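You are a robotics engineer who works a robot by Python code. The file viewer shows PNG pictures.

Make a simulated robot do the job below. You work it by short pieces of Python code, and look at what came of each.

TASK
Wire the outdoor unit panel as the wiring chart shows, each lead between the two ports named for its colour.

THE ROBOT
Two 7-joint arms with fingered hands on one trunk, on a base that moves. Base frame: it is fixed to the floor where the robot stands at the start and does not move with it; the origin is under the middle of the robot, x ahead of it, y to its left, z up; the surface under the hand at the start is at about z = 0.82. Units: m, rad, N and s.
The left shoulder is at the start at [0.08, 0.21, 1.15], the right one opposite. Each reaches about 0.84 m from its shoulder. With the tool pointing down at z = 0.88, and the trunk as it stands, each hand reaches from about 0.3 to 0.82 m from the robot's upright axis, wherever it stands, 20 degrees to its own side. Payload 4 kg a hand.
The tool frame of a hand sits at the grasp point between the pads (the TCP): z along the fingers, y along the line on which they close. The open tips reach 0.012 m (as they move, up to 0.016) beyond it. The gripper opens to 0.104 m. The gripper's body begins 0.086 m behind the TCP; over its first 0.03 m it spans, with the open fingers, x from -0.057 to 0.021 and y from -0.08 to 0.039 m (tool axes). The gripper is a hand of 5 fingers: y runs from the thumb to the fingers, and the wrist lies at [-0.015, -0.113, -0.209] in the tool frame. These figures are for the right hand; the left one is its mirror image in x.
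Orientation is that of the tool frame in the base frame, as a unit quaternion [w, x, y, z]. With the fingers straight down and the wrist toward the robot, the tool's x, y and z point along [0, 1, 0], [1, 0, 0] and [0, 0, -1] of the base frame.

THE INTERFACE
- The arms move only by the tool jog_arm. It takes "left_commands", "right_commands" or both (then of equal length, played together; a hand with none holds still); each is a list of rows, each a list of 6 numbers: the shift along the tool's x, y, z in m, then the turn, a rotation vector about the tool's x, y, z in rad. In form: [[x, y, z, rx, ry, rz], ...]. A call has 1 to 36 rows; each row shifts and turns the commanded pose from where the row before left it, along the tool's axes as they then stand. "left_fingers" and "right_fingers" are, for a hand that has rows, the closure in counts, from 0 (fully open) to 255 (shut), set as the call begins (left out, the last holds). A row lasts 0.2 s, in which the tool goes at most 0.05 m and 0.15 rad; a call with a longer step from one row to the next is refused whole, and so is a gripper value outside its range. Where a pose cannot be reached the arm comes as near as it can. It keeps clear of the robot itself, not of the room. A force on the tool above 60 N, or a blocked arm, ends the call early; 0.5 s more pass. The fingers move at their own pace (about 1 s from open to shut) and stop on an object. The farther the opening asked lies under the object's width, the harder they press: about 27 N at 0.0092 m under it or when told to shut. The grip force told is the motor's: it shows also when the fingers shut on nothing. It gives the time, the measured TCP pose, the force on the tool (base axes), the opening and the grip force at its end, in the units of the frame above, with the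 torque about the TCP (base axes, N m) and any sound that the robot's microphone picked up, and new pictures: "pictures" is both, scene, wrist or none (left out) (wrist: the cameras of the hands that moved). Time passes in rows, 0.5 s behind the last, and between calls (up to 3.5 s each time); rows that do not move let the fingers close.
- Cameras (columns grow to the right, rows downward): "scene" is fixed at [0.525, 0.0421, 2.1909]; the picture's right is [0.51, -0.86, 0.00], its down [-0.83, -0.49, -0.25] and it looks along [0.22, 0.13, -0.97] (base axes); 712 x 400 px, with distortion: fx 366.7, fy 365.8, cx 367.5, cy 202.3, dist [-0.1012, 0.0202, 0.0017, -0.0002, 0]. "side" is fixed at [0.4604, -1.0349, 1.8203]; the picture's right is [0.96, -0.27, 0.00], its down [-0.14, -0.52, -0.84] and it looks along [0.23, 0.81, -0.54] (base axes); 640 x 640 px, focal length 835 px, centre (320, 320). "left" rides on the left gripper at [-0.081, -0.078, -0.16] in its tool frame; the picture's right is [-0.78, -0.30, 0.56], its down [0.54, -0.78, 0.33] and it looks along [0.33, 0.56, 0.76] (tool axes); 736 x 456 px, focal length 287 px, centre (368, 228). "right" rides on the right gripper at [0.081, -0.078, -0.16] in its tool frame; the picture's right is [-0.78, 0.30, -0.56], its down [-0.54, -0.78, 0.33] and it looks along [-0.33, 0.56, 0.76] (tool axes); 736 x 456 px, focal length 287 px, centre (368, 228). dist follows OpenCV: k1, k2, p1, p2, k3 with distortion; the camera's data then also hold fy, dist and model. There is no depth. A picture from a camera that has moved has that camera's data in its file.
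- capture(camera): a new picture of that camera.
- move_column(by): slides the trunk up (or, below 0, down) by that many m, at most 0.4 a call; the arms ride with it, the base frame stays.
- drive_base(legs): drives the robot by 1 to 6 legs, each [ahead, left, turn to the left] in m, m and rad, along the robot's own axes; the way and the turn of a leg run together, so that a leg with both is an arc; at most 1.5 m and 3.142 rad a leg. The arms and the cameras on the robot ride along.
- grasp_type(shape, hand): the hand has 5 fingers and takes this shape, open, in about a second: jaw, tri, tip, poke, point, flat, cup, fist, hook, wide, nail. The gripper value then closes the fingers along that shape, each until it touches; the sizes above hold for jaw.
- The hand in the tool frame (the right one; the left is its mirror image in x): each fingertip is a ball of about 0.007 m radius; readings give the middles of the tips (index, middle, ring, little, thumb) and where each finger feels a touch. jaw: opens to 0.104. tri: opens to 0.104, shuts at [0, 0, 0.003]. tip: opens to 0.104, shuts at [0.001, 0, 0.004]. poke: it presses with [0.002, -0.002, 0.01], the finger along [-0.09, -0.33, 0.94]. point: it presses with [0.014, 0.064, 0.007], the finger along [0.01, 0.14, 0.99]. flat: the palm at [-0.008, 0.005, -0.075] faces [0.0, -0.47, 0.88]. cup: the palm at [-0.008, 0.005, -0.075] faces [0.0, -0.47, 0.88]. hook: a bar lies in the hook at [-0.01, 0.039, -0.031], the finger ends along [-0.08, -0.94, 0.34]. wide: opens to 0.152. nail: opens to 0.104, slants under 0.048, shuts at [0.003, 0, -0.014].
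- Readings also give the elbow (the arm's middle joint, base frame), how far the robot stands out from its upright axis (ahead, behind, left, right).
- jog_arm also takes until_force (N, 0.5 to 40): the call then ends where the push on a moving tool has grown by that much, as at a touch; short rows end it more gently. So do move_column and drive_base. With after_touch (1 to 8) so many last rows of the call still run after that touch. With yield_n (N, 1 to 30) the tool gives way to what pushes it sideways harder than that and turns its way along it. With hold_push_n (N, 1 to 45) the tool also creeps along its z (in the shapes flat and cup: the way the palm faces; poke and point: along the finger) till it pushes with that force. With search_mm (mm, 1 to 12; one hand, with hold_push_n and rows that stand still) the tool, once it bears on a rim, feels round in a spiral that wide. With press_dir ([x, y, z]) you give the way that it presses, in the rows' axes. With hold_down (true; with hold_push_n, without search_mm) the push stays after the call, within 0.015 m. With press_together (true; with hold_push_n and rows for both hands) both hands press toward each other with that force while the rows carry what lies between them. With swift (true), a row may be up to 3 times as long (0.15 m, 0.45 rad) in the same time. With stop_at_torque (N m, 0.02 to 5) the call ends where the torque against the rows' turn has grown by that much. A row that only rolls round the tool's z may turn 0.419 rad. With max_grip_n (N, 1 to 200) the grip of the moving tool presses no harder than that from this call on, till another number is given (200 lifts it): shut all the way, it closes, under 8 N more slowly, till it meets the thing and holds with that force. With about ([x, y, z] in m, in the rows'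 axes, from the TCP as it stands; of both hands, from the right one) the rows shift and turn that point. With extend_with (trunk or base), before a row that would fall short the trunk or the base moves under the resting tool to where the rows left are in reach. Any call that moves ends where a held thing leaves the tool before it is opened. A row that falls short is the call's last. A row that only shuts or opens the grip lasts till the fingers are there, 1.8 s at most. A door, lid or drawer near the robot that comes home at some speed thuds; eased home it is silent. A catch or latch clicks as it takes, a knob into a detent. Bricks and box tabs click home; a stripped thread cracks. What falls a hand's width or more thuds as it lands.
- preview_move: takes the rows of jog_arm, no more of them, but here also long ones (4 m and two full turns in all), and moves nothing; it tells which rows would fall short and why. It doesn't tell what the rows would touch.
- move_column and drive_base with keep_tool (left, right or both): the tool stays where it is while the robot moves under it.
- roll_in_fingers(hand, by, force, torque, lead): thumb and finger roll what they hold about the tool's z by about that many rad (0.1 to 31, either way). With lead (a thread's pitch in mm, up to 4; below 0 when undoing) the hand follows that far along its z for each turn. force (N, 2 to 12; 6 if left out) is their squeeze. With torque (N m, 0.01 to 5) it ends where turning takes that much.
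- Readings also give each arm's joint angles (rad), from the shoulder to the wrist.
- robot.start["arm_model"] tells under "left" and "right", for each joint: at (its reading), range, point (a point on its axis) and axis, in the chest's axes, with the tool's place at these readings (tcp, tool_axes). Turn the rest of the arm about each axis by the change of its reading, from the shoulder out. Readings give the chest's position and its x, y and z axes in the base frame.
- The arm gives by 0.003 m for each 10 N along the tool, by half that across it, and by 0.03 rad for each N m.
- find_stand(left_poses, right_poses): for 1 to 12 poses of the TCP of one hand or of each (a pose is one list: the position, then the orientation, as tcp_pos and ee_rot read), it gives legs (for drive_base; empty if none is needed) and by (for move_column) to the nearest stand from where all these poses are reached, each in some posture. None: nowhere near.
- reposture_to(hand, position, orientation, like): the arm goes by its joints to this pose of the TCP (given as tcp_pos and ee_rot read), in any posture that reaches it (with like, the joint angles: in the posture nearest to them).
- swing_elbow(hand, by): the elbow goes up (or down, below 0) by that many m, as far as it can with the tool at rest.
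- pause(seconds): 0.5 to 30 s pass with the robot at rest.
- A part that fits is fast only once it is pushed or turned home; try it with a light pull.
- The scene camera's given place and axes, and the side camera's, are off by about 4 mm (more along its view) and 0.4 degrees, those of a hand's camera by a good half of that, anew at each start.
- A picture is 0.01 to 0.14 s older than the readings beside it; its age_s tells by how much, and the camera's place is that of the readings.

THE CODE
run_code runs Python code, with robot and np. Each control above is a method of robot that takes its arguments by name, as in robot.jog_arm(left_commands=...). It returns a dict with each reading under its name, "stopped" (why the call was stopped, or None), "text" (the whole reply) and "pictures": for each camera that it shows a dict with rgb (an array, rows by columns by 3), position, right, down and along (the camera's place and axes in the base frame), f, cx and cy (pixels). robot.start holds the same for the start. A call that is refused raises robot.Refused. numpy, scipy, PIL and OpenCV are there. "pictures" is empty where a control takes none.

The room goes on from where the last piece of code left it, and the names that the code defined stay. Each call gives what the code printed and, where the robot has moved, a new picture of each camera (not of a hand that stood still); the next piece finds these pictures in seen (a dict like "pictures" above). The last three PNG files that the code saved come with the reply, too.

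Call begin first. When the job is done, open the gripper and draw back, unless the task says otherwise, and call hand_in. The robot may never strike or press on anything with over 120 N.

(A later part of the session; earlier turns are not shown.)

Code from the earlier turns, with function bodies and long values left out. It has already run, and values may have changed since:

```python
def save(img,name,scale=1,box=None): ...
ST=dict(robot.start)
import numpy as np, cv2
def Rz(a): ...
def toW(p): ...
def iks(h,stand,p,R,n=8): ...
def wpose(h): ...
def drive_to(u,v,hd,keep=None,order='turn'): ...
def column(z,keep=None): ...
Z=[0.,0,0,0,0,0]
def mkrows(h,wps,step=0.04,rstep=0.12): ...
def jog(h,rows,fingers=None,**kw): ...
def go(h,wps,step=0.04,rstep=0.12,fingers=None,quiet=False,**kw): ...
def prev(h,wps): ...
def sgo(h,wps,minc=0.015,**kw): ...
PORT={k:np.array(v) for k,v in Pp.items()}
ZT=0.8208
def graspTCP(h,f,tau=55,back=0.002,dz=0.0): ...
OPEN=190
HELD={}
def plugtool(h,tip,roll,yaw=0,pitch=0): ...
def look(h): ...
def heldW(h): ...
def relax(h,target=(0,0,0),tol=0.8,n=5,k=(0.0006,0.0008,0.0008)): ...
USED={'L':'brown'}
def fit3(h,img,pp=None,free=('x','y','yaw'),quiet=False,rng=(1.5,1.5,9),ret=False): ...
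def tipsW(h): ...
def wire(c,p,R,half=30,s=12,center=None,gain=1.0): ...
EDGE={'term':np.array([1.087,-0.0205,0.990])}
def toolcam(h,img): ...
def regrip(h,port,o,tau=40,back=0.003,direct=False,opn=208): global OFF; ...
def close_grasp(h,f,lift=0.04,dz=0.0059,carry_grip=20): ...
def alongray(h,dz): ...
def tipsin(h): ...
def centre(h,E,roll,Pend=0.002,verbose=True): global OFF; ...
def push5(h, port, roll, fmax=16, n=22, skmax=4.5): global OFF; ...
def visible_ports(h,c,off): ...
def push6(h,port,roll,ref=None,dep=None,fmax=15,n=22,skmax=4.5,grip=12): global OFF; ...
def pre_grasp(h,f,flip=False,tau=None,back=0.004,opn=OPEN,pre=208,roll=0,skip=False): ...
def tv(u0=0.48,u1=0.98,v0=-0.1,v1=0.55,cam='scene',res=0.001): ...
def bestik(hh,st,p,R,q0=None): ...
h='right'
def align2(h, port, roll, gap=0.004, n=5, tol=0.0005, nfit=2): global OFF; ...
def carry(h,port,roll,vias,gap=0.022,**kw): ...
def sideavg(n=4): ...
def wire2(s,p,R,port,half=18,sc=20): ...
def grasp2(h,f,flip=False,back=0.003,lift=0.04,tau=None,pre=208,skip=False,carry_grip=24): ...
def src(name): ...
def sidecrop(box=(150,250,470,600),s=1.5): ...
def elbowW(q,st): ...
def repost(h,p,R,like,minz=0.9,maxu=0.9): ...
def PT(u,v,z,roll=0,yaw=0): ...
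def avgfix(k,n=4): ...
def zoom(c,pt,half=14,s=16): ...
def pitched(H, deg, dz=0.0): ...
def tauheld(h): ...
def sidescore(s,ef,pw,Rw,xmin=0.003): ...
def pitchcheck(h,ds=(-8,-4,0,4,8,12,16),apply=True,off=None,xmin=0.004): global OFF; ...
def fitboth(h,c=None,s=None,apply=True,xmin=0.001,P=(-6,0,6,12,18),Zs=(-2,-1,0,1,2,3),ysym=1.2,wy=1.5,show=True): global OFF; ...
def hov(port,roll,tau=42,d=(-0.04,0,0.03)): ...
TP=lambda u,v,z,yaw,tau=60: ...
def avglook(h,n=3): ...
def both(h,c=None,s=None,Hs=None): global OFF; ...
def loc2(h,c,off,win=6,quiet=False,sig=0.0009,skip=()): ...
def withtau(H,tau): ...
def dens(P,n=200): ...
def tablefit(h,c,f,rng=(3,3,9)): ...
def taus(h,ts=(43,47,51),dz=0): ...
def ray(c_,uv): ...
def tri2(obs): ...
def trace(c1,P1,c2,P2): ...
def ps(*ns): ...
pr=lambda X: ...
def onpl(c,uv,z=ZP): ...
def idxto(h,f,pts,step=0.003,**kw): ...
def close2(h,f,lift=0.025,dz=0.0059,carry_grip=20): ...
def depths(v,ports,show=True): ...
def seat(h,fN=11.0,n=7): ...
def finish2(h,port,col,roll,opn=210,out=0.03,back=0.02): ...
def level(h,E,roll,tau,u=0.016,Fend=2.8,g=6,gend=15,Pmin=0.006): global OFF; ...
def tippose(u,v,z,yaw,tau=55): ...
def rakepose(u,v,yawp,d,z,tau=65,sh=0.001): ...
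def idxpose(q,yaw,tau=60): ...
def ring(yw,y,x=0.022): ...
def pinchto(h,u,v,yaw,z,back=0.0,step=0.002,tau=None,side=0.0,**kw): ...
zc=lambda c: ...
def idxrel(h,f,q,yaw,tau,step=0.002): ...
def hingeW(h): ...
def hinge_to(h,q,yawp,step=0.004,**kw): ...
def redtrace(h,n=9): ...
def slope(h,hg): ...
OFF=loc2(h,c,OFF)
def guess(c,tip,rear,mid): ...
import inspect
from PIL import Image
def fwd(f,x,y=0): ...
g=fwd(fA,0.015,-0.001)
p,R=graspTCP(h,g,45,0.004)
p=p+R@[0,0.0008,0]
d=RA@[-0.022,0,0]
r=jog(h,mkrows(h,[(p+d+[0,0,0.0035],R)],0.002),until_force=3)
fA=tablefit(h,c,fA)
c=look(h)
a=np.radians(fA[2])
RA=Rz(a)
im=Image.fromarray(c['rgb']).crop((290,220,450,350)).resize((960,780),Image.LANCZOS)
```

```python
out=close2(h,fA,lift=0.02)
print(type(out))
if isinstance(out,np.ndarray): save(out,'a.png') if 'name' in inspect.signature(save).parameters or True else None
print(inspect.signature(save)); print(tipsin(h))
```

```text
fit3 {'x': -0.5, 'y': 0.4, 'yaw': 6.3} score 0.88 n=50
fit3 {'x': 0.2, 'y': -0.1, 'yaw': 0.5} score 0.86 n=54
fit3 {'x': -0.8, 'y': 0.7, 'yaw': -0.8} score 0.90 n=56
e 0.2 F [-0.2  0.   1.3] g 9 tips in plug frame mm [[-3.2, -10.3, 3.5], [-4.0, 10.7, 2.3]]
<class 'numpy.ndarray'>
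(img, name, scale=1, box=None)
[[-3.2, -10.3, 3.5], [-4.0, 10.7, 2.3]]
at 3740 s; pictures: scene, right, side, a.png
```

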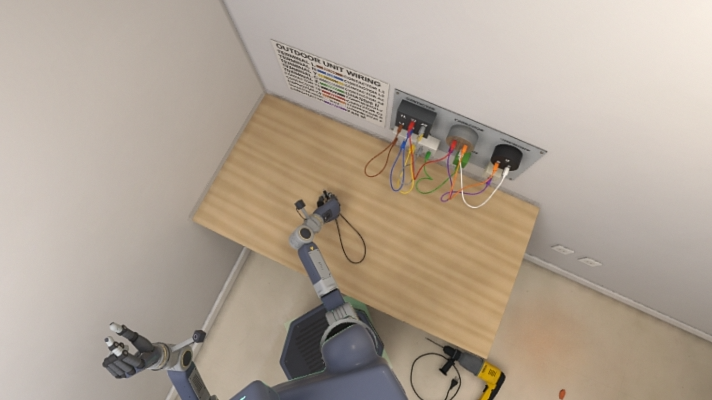

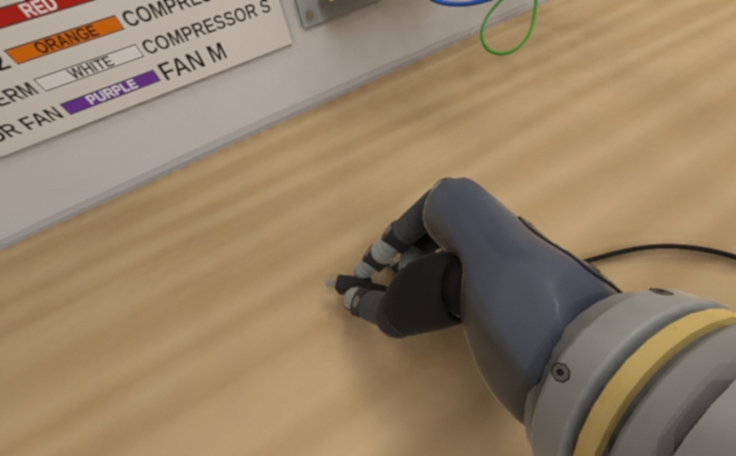

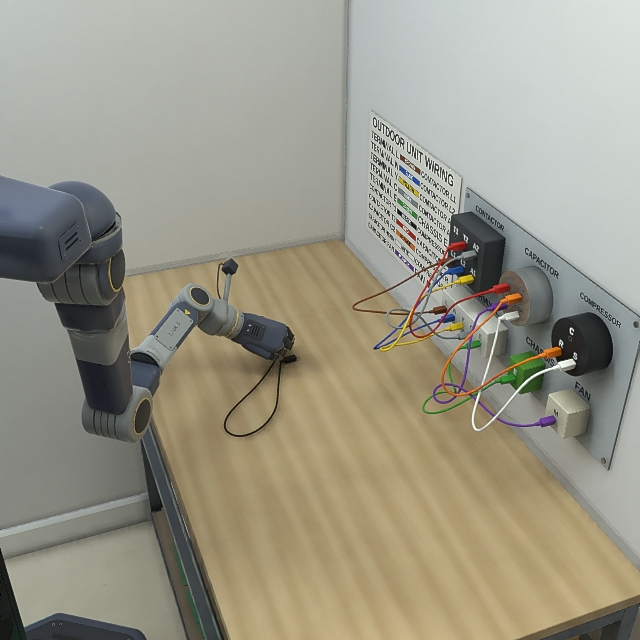

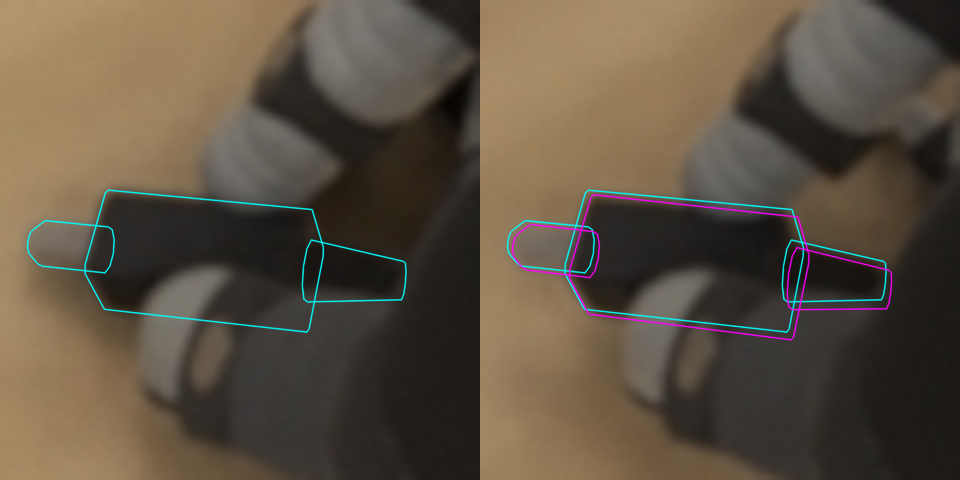

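```python
w=[PT(0.80,0.285,0.90,0,41),PT(0.78,0.22,0.97,0,35),PT(0.76,0.05,1.03,0,25)]
print(prev(h,w)['text'].split('\n')[0])
sgo(h,w,step=0.015,rstep=0.08,minc=0.002,quiet=True)
c=look(h); HELD[h]=fit3(h,c['rgb']); print(tipsin(h),ST[h+'_joint angles'])
save(wire(c,*heldW(h),half=32,s=7,gain=1.3),'a.png')
```

```text
every row is in reach
fit3 {'x': -0.1, 'y': 0.3, 'yaw': -0.7} score 0.96 n=54
[[-3.0, -10.6, 3.5], [-4.1, 10.4, 2.3]] [0.0, 0.016, 0.333, 2.272, -0.841, -1.665, 1.777]
at 3746 s; pictures: scene, right, side, a.png
```

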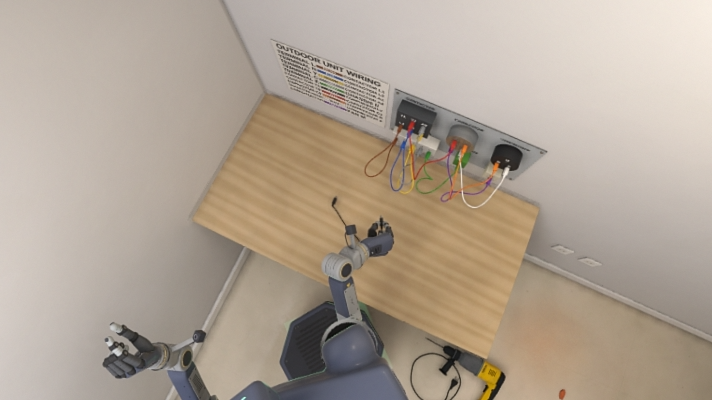

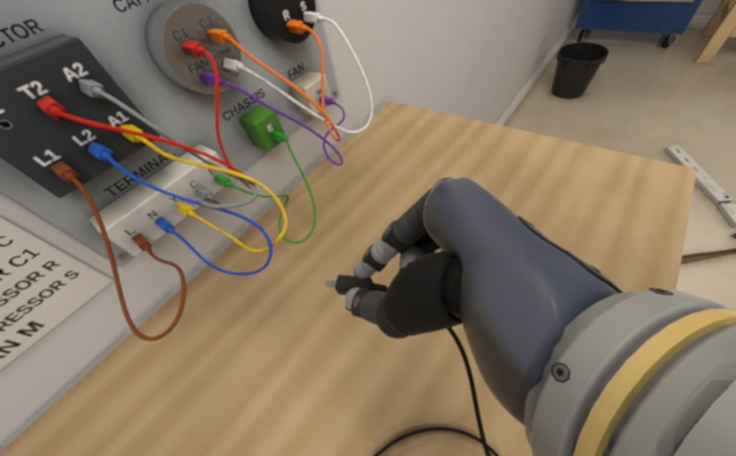

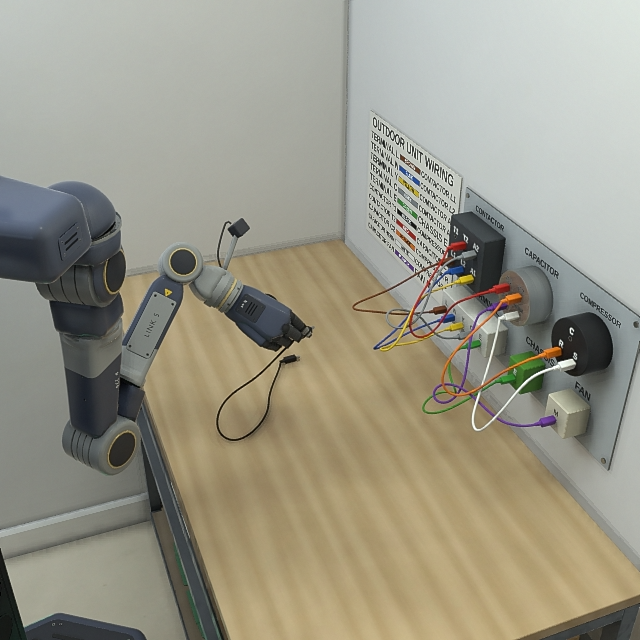

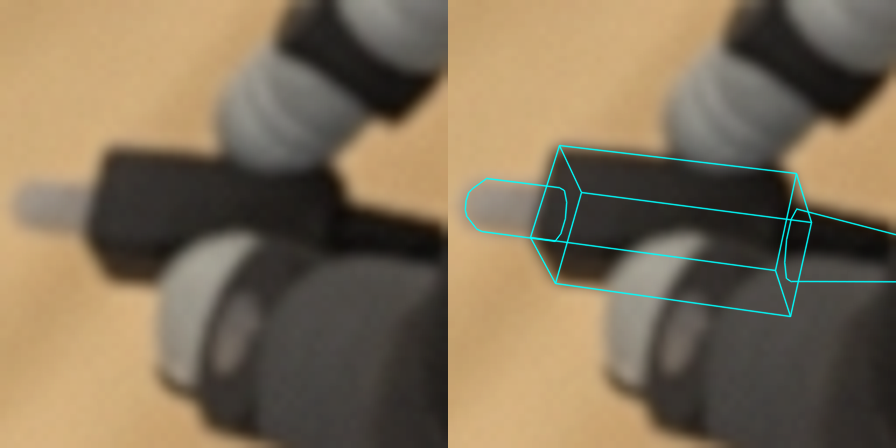

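```python
w=[PT(0.76,-0.10,1.04,0,12),PT(0.76,-0.25,1.05,0,0),PT(0.76,-0.38,1.05,0,-10)]
print(prev(h,w)['text'])
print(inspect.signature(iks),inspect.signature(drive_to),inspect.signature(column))
```

```text
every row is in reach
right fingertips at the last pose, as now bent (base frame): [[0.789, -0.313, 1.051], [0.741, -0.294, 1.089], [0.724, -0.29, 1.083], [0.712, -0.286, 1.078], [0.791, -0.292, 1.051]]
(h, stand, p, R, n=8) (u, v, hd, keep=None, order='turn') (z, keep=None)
at 3746 s; pictures: scene, side
```

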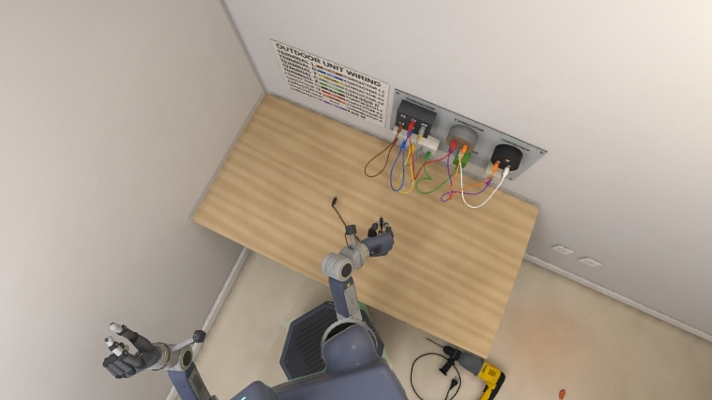

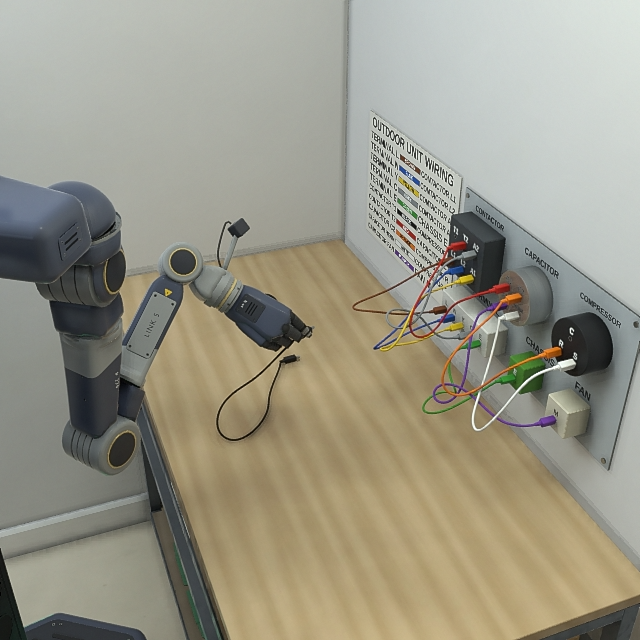

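```python
sgo(h,w[:2],step=0.015,rstep=0.08,minc=0.002,quiet=True)
c=look(h); HELD[h]=fit3(h,c['rgb']); print(tipsin(h),ST[h+'_joint angles'])
save(wire(c,*heldW(h),half=32,s=7,gain=1.3),'a.png')
```

```text
fit3 {'x': 0.5, 'y': -0.3, 'yaw': -0.7} score 1.01 n=53
[[-3.3, -10.4, 3.5], [-4.7, 10.6, 2.3]] [0.649, 0.255, 0.888, 2.204, -0.412, -1.388, 1.148]
at 3752 s; pictures: scene, right, side, a.png
```

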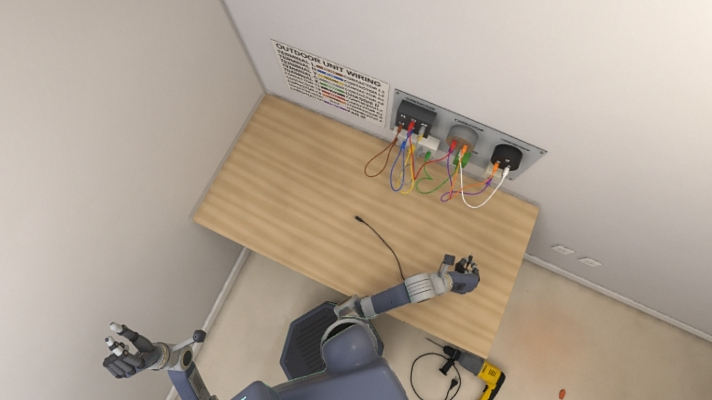

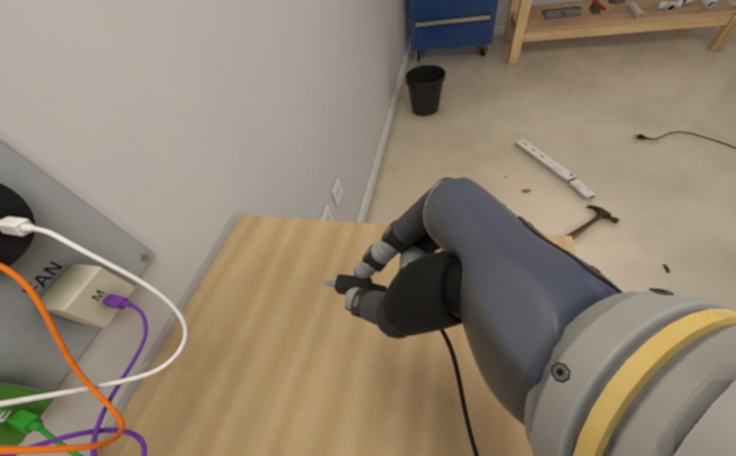

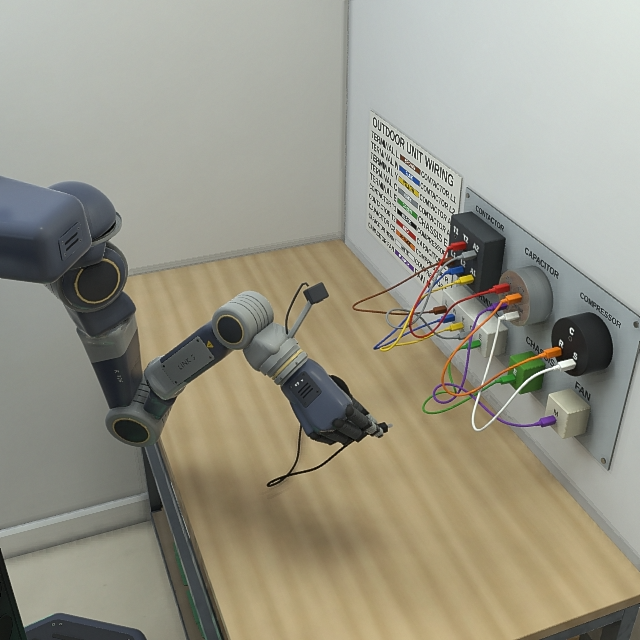

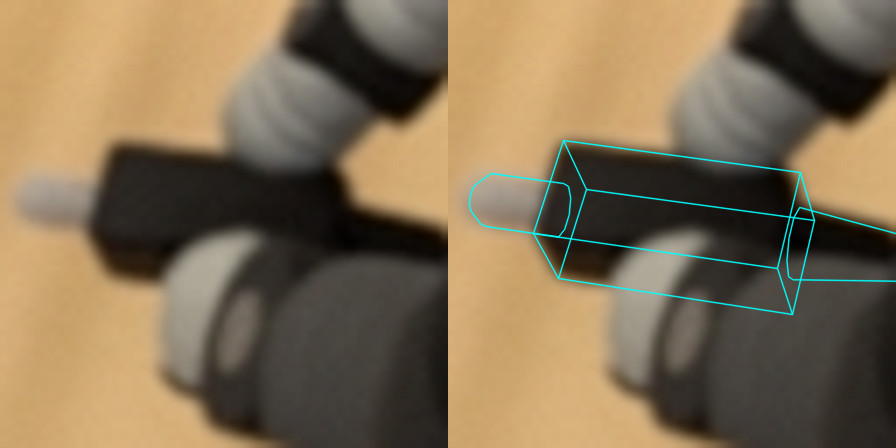

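```python
sc=avgfix('scene')
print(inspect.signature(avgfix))
for uv in [(356,217),(361,220),(380,237),(400,265)]: print(uv,onpl(sc,uv))
sd=avgfix('side')
save(both(h,s=sd),'a.png')
```

```text
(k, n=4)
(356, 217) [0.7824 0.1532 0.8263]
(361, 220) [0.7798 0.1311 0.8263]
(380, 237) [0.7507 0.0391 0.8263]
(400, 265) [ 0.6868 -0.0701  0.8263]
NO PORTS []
at 3753 s; pictures: scene, side, a.png
```

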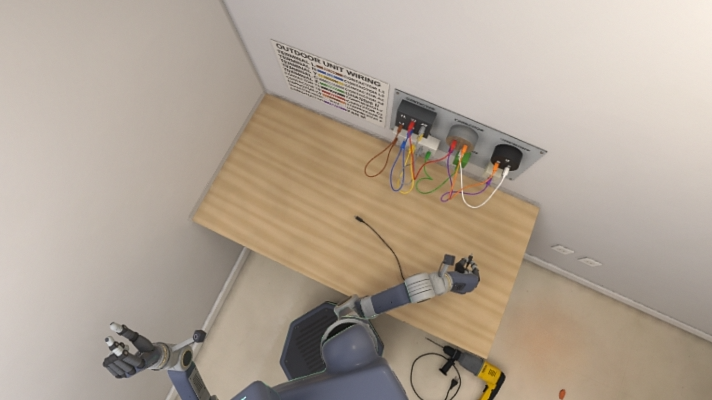

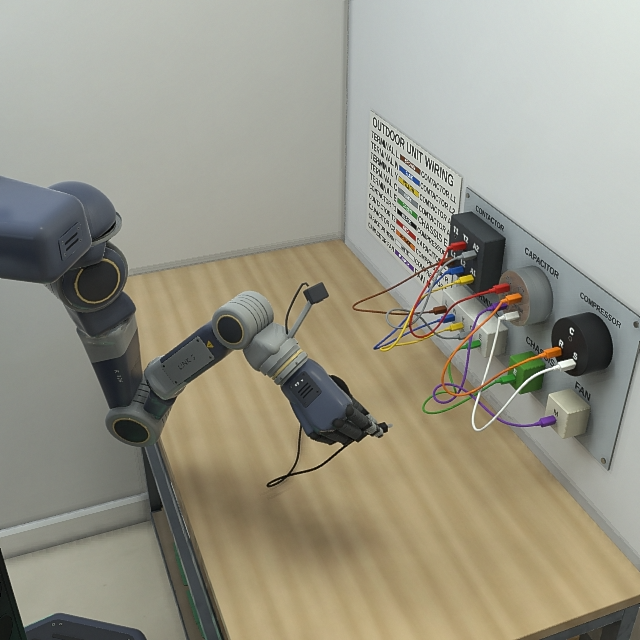

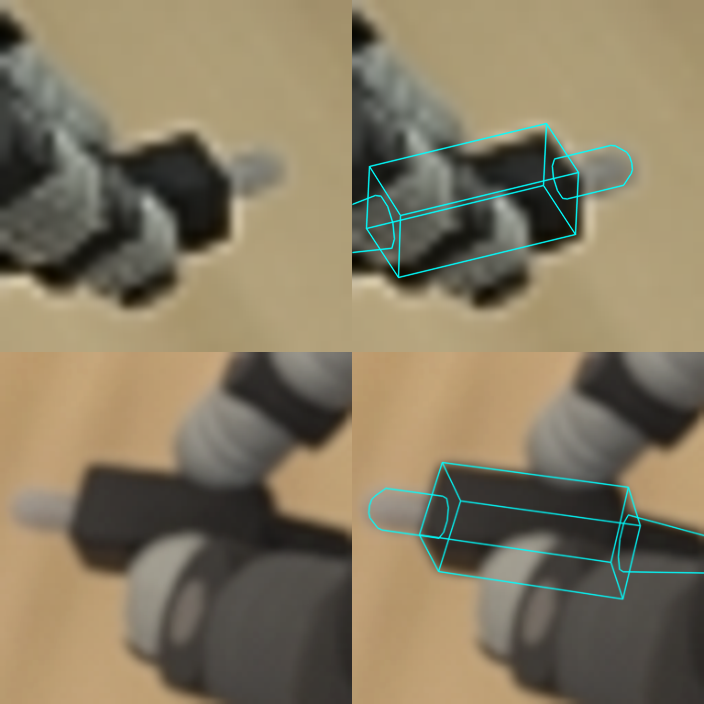

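```python
sgo(h,[PT(0.76,-0.37,1.05,0,-10)],step=0.015,rstep=0.08,minc=0.002,quiet=True)
sc=avgfix('scene',2)
save(sc['rgb'],'a.png',4,(320,160,520,330))
w=[PT(0.79,-0.25,1.10,5,0),PT(0.86,-0.10,1.19,12,0),PT(0.95,-0.02,1.20,15,0),PT(1.02,-0.005,1.185,15,0)]
print(prev(h,w)['text'].split('\n')[0])
```

```text
every row is in reach
at 3757 s; pictures: scene, right, side, a.png
```

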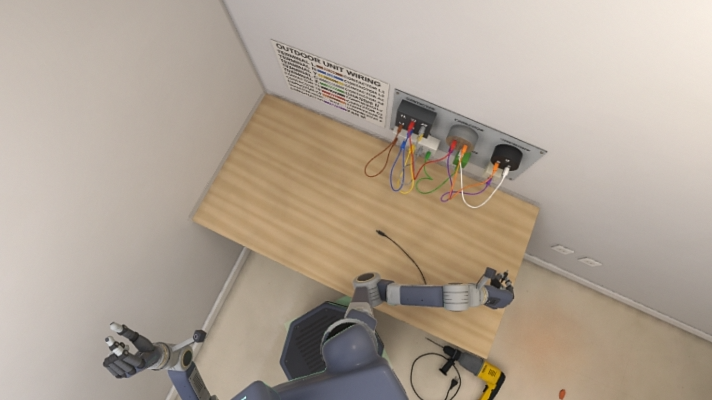

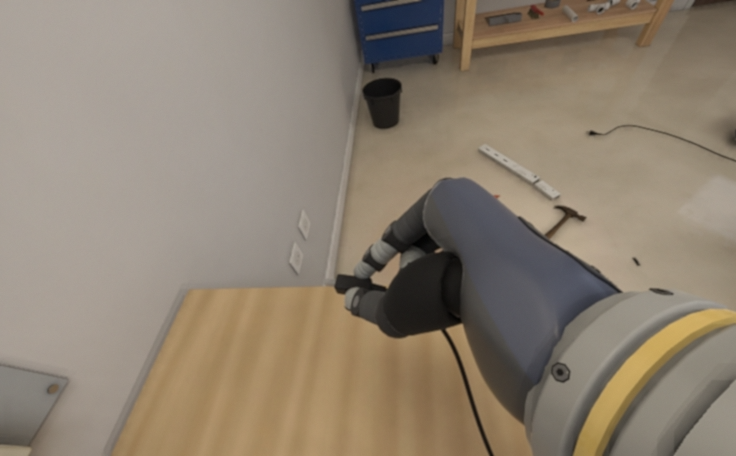

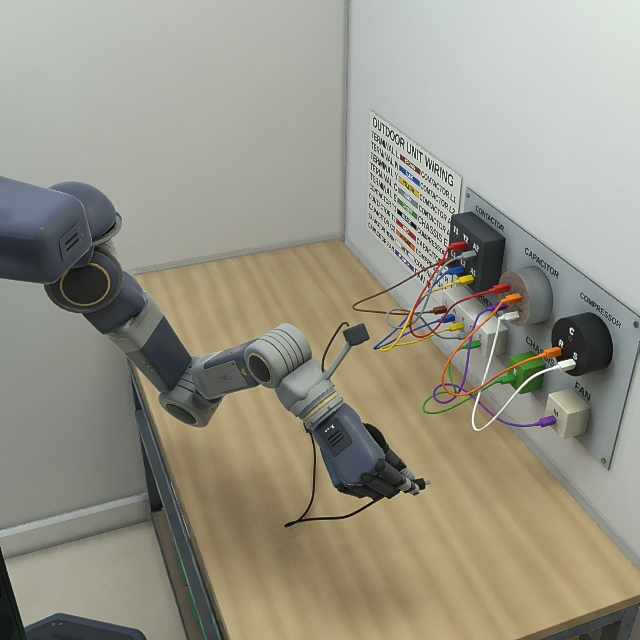

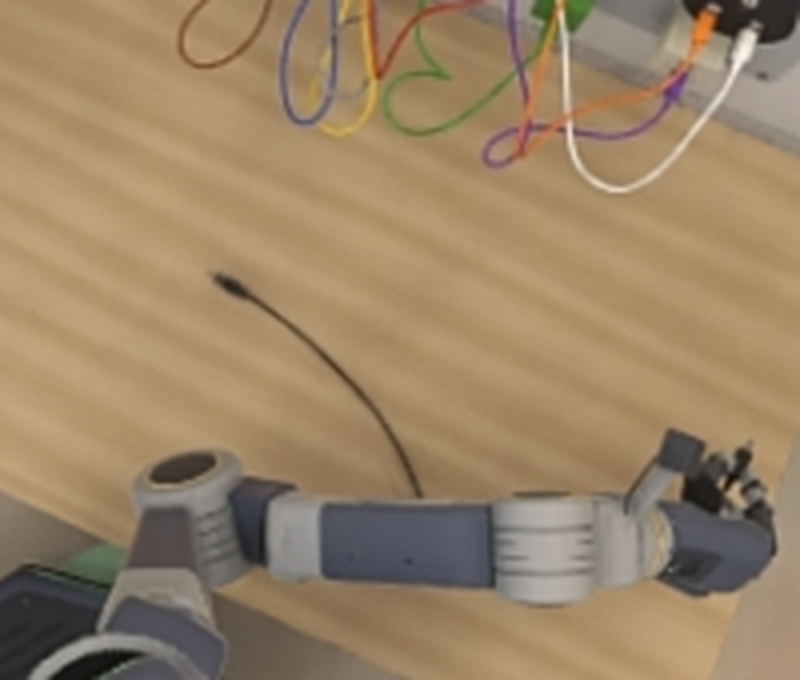

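```python
print(ST[h+'_joint angles'],toW(ST[h+'_elbow']).round(2))
sgo(h,[PT(0.76,-0.25,1.06,0,0),PT(0.78,-0.12,1.10,5,8)],step=0.015,rstep=0.08,minc=0.002,quiet=True)
print(ST[h+'_joint angles'],toW(ST[h+'_elbow']).round(2))
column(1.29)
print(wpose(h)[0])
w=[PT(0.86,-0.06,1.19,12,0),PT(0.95,-0.02,1.20,15,0),PT(1.02,-0.005,1.185,15,0)]
t=prev(h,w)['text'].split('\n')[0]; print(t)
```

```text
[0.979, 0.534, 0.923, 1.943, -0.41, -1.25, 0.92] [ 0.55 -0.    1.  ]
[0.414, 0.443, 0.684, 2.33, -0.67, -1.712, 1.161] [0.5  0.05 0.98]
[ 0.7724 -0.1217  1.1306]
every row is in reach
at 3762 s; pictures: scene, right, left, side
```

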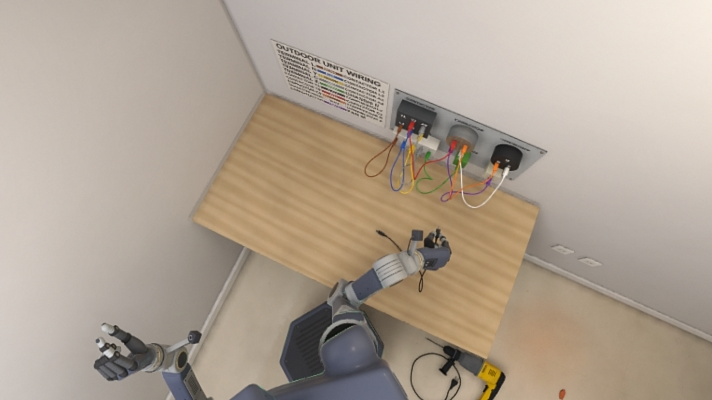

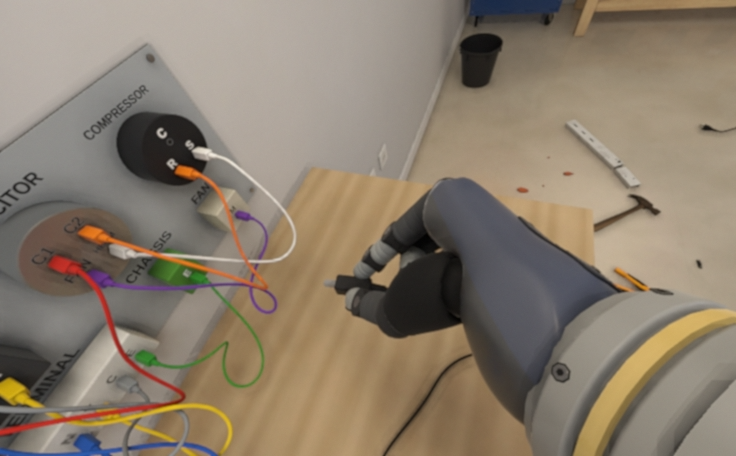

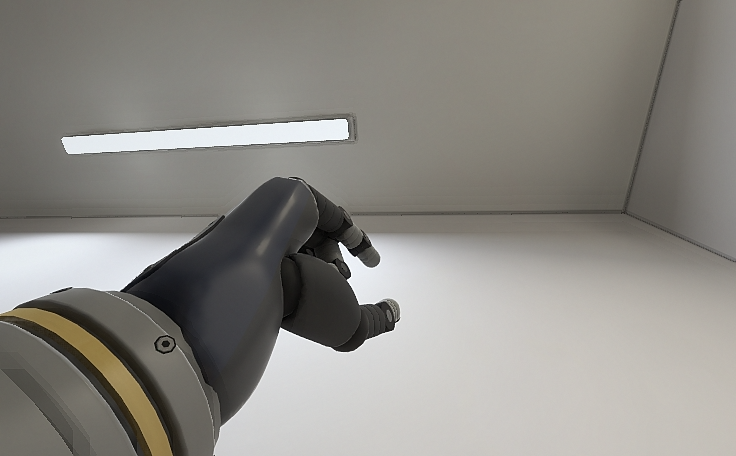

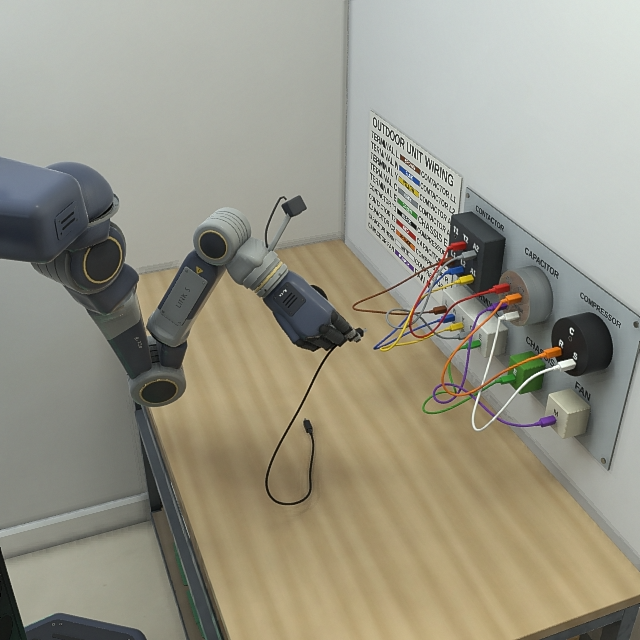

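```python
save(fitboth(h,apply=False,P=(-6,0,6,12),xmin=0.004),'b.png'); print('held',tipsin(h))
sgo(h,w,step=0.015,rstep=0.08,minc=0.01,quiet=True)
print(ST[h+'_joint angles'],toW(ST[h+'_elbow']).round(2))
save(fitboth(h,apply=False,P=(-6,0,6,12),xmin=0.004),'a.png')
```

```text
NO PORTS []
  start 6 -1 cost -239.6 tau 50.2 [[-4.4, -9.9, 3.9], [-4.1, 11.7, 4.2]] tip [18.2 -4.7 24.4]
  start 0 0 cost -239.5 tau 48.8 [[-4.3, -10.1, 3.6], [-4.3, 11.5, 3.7]] tip [18.  -4.7 24.5]
  start 0 1 cost -239.6 tau 49.4 [[-4.3, -10.0, 3.8], [-4.3, 11.6, 3.8]] tip [18.1 -4.7 24.5]
held [[-3.3, -10.4, 3.5], [-3.9, 11.2, 2.9]]
[0.457, 1.176, 0.538, 1.23, -1.045, -1.552, 1.721] [0.64 0.12 1.16]
  start 6 -2 cost -192.9 tau 52.3 [[-4.6, -9.4, 5.5], [-3.7, 11.1, 4.9]] tip [17.8 -4.9 25. ]
  start 0 -2 cost -186.2 tau 46.7 [[-4.6, -9.5, 5.2], [-4.4, 11.0, 4.4]] tip [16.4 -4.1 26.6]
  start 6 -1 cost -193.2 tau 52.7 [[-4.5, -9.4, 5.5], [-3.6, 11.1, 5.1]] tip [17.9 -5.  24.9]
at 3771 s; pictures: scene, right, side, b.png, a.png
```

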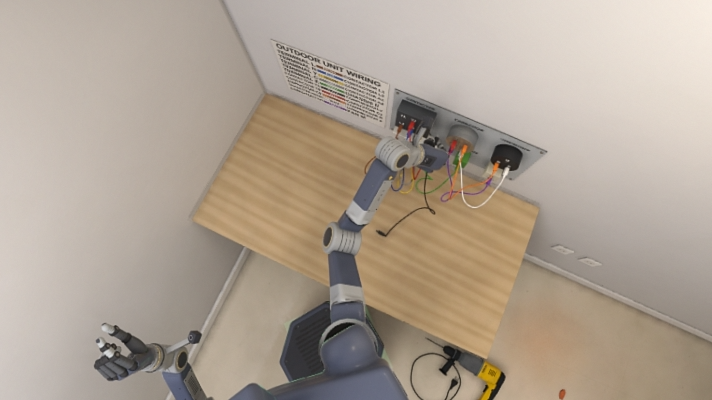

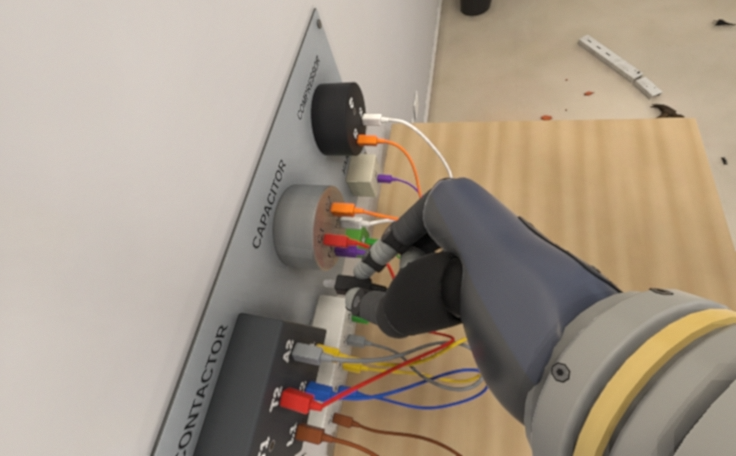

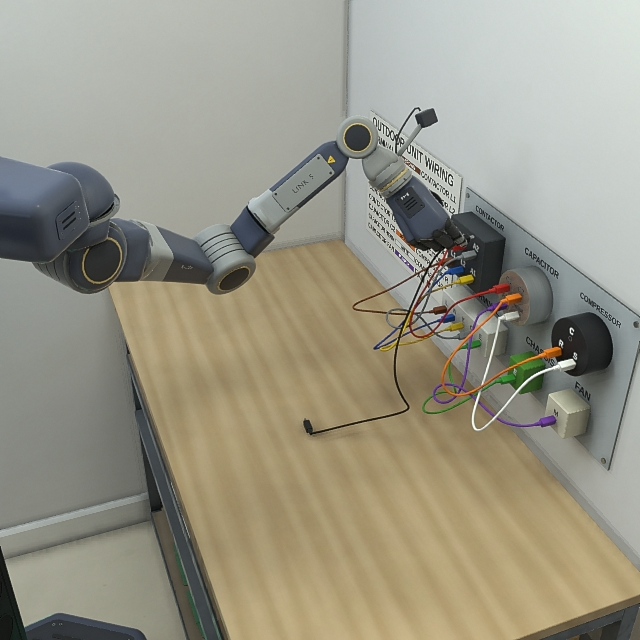

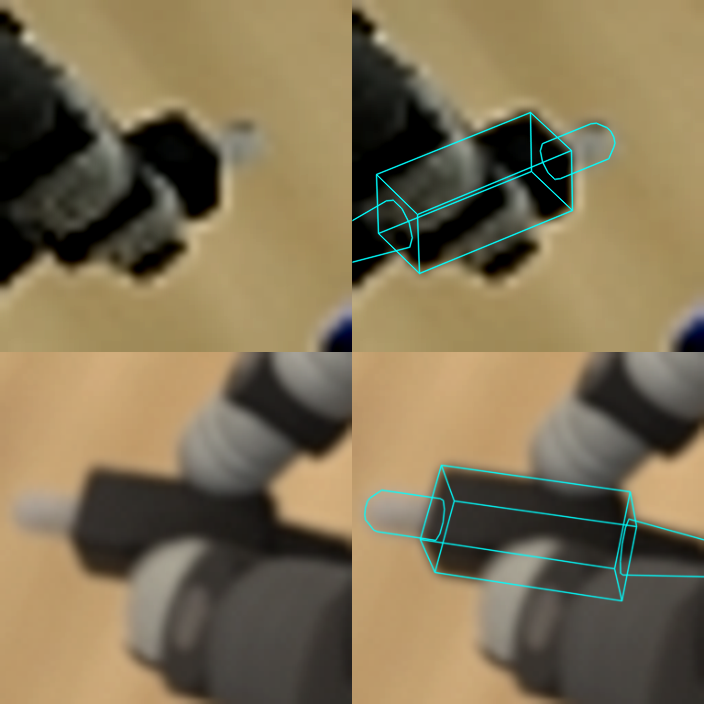

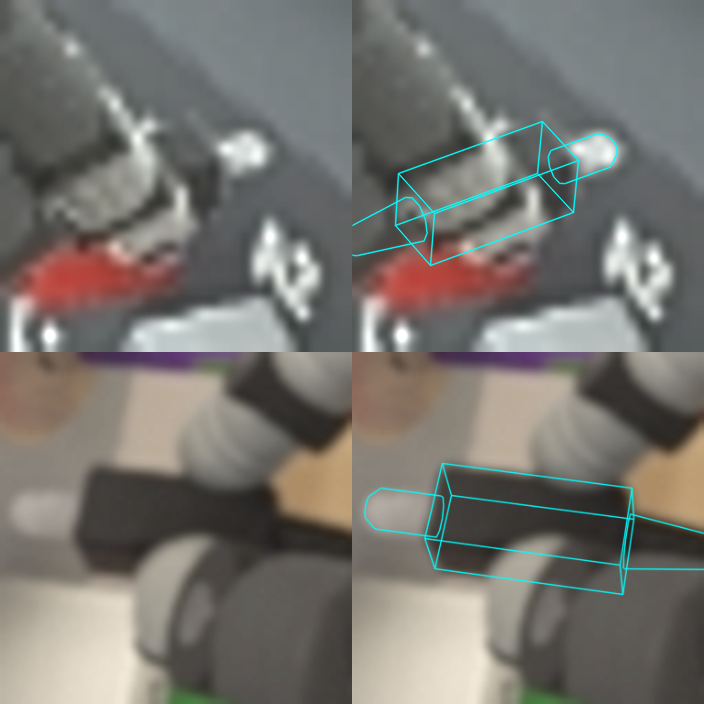

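```python
fitboth(h,apply=True,P=(0,6),Zs=(-1,0,1),xmin=0.004)
print(tipsin(h))
sgo(h,[PT(1.025,0.008,1.175,45,0)],step=0.015,rstep=0.08,minc=0.005,quiet=True)
print(ST[h+'_joint angles'])
save(centre(h,EDGE['con'],45,0.0035),'a.png')
```

```text
start 6 -1 cost -191.8 tau 52.4 [[-4.5, -9.5, 4.9], [-4.0, 11.1, 4.3]] tip [18.3 -4.5 24.6]
  start 0 -1 cost -191.8 tau 53.2 [[-4.6, -9.4, 5.1], [-4.0, 11.2, 4.8]] tip [18.4 -4.5 24.6]
  start 0 0 cost -191.9 tau 52.8 [[-4.5, -9.5, 5.0], [-4.0, 11.1, 4.6]] tip [18.4 -4.5 24.6]
[[-4.5, -9.5, 5.0], [-4.0, 11.1, 4.6]]
[0.59, 1.391, 0.826, 1.086, -0.784, -1.74, 1.7]
NO PORTS []
 over edge [12.6 -1.  10.1] [ 0.1 -0.4]
NO PORTS []
 over edge [13.3 -0.5  8.5] [ 0.1 -0.4]
NO PORTS []
NO PORTS []
NO PORTS []
NO PORTS []
NO PORTS []
NO PORTS []
NO PORTS []
NO PORTS []
NO PORTS []
NO PORTS []
NO PORTS []
NO PORTS []
  -0.5/8.5/-0.2N 1.1/8.6/-0.1N 0.4/6.6/1.8N -0.0/6.7/3.0N -1.0/7.6/3.2N -1.2/7.3/5.1N -0.0/5.9/6.1N -0.0/5.9/5.9N 0.1/5.5/6.4N -0.9/4.2/6.0N -0.9/4.0/6.1N -1.1/3.8/6.4N  slid 1.2
fit3 {'x': 1.1, 'y': -0.4, 'yaw': 1.2} score 0.96 n=60
 tips in plug frame mm [[-6.4, -8.8, 3.5], [-4.4, 11.9, 3.7]]
at 3805 s; pictures: scene, right, side, a.png
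```

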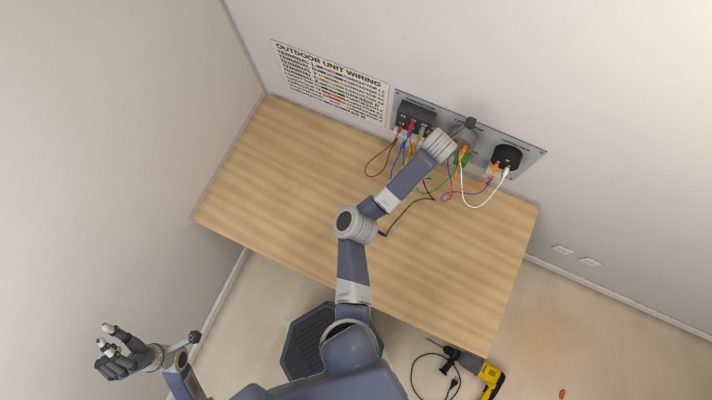

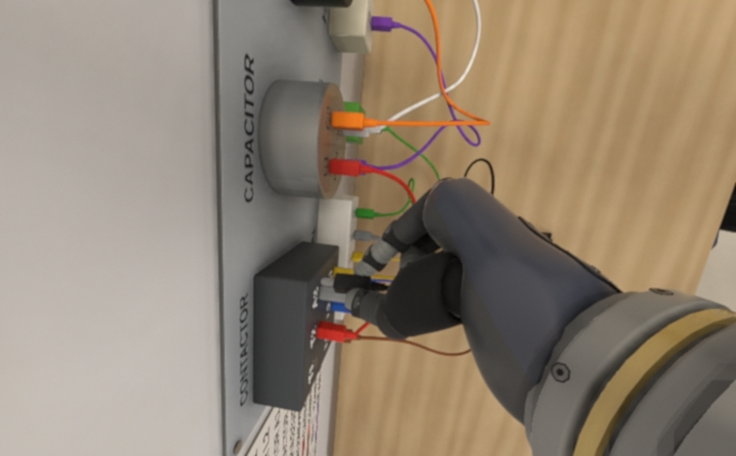

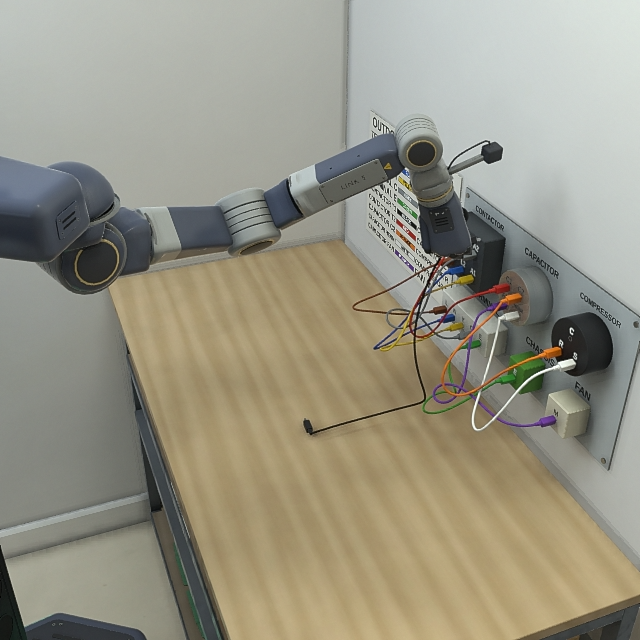

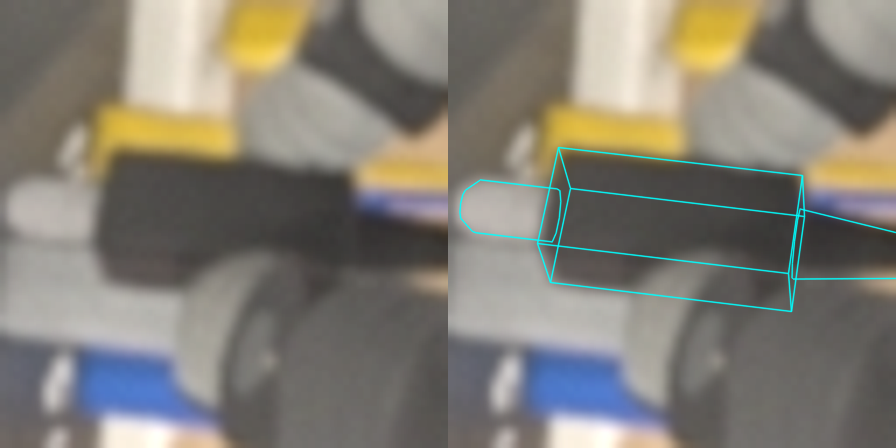

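```python
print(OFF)
sgo(h,[PT(0.99,-0.01,1.19,20,0),PT(0.88,-0.06,1.17,5,0),PT(0.82,-0.10,1.12,0,0)],step=0.015,rstep=0.08,minc=0.005,quiet=True)
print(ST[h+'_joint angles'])
save(fitboth(h,apply=True,P=(-6,0,6,12),Zs=(-1,0,1,2,3,4),xmin=0.004),'a.png'); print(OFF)
ps('loc2')
```

```text
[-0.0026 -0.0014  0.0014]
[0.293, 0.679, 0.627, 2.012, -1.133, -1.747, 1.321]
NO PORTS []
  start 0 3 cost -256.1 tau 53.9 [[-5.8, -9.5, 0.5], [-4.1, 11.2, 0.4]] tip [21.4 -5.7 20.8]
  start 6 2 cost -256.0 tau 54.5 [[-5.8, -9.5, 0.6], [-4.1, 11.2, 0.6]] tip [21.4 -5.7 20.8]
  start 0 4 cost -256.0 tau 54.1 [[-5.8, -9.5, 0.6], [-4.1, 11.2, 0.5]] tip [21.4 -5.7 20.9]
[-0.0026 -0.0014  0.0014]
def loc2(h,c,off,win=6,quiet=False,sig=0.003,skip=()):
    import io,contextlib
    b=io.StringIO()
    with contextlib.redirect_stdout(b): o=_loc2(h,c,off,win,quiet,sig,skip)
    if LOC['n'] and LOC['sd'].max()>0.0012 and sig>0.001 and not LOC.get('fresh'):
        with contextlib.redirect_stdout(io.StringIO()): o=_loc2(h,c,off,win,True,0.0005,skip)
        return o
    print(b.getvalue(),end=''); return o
at 3812 s; pictures: scene, right, side, a.png
```

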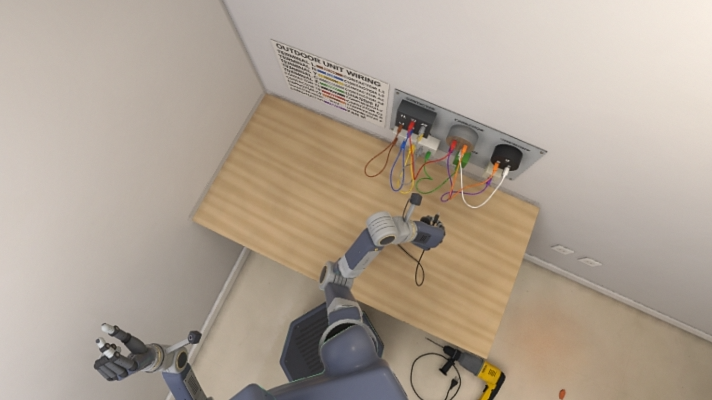

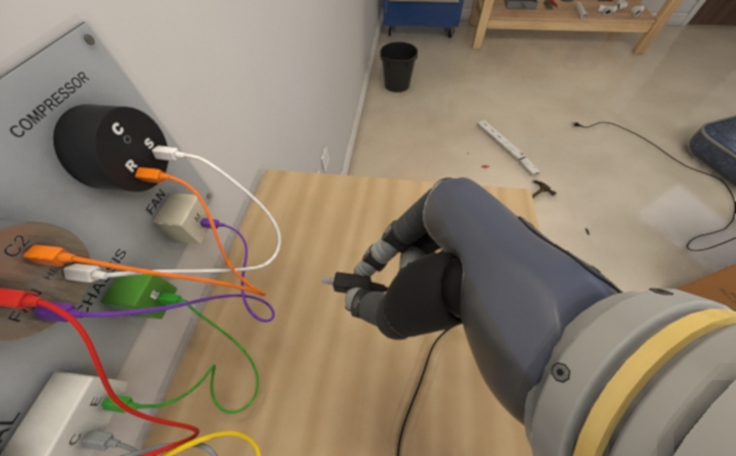

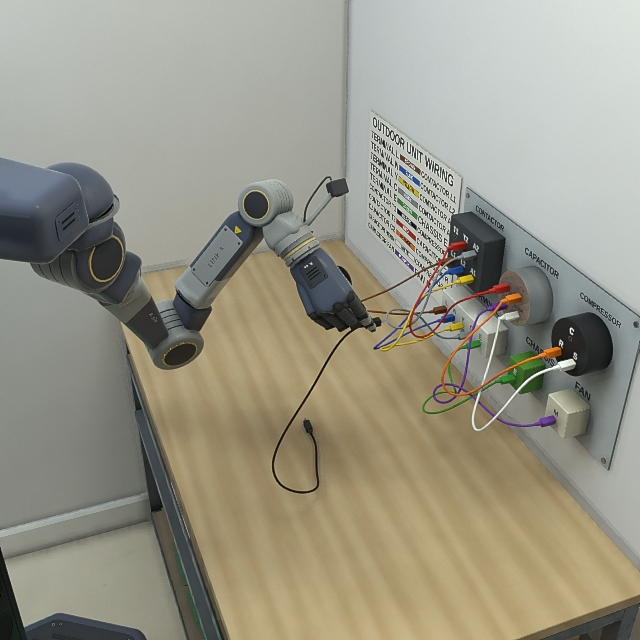

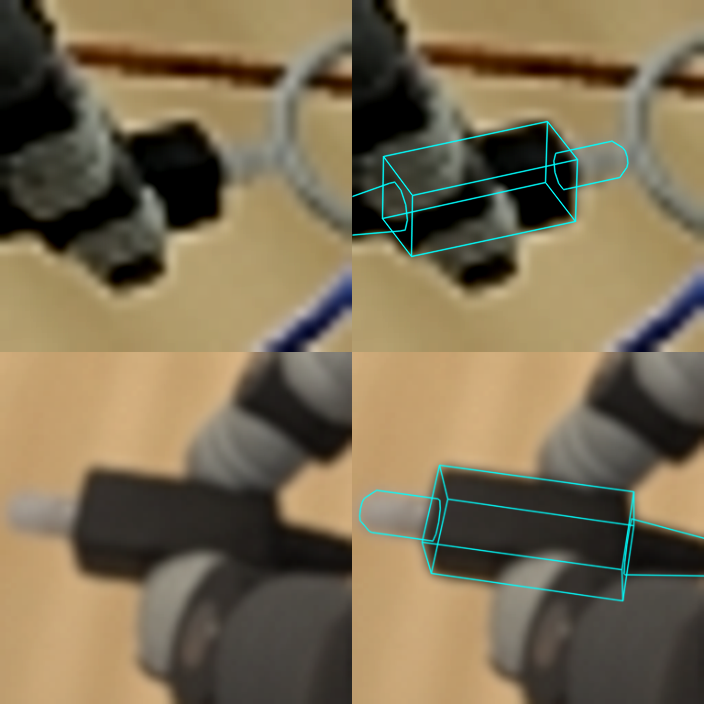

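```python
HA=HELD[h]
vias=[((0.88,-0.17,1.16),0,0),((0.98,-0.23,1.145),0,0)]
w=[plugtool(h,v[0],v[1],yaw=v[2]) for v in vias]+[plugtool(h,PORT['cC']+OFF-[0.022,0,0],0)]
print(prev(h,w+[(w[-1][0]+[0.044,0,0],w[-1][1])])['text'].split('\n')[0])
ps('_loc2'); print(USED)
```

```text
every row is in reach
_loc2: no source
{'L': 'brown', 'L1': 'brown', 'N': 'blue', 'L2': 'blue', 'Y': 'yellow', 'A1': 'yellow', 'C': 'grey', 'A2': 'grey', 'E': 'green', 'chE': 'green', 'M': 'purple', 'FAN': 'purple', 'cS': 'white', 'HERM': 'white', 'cR': 'orange', 'C2': 'orange', 'C1': 'red', 'T2': 'red'}
at 3812 s; pictures: scene, side
```

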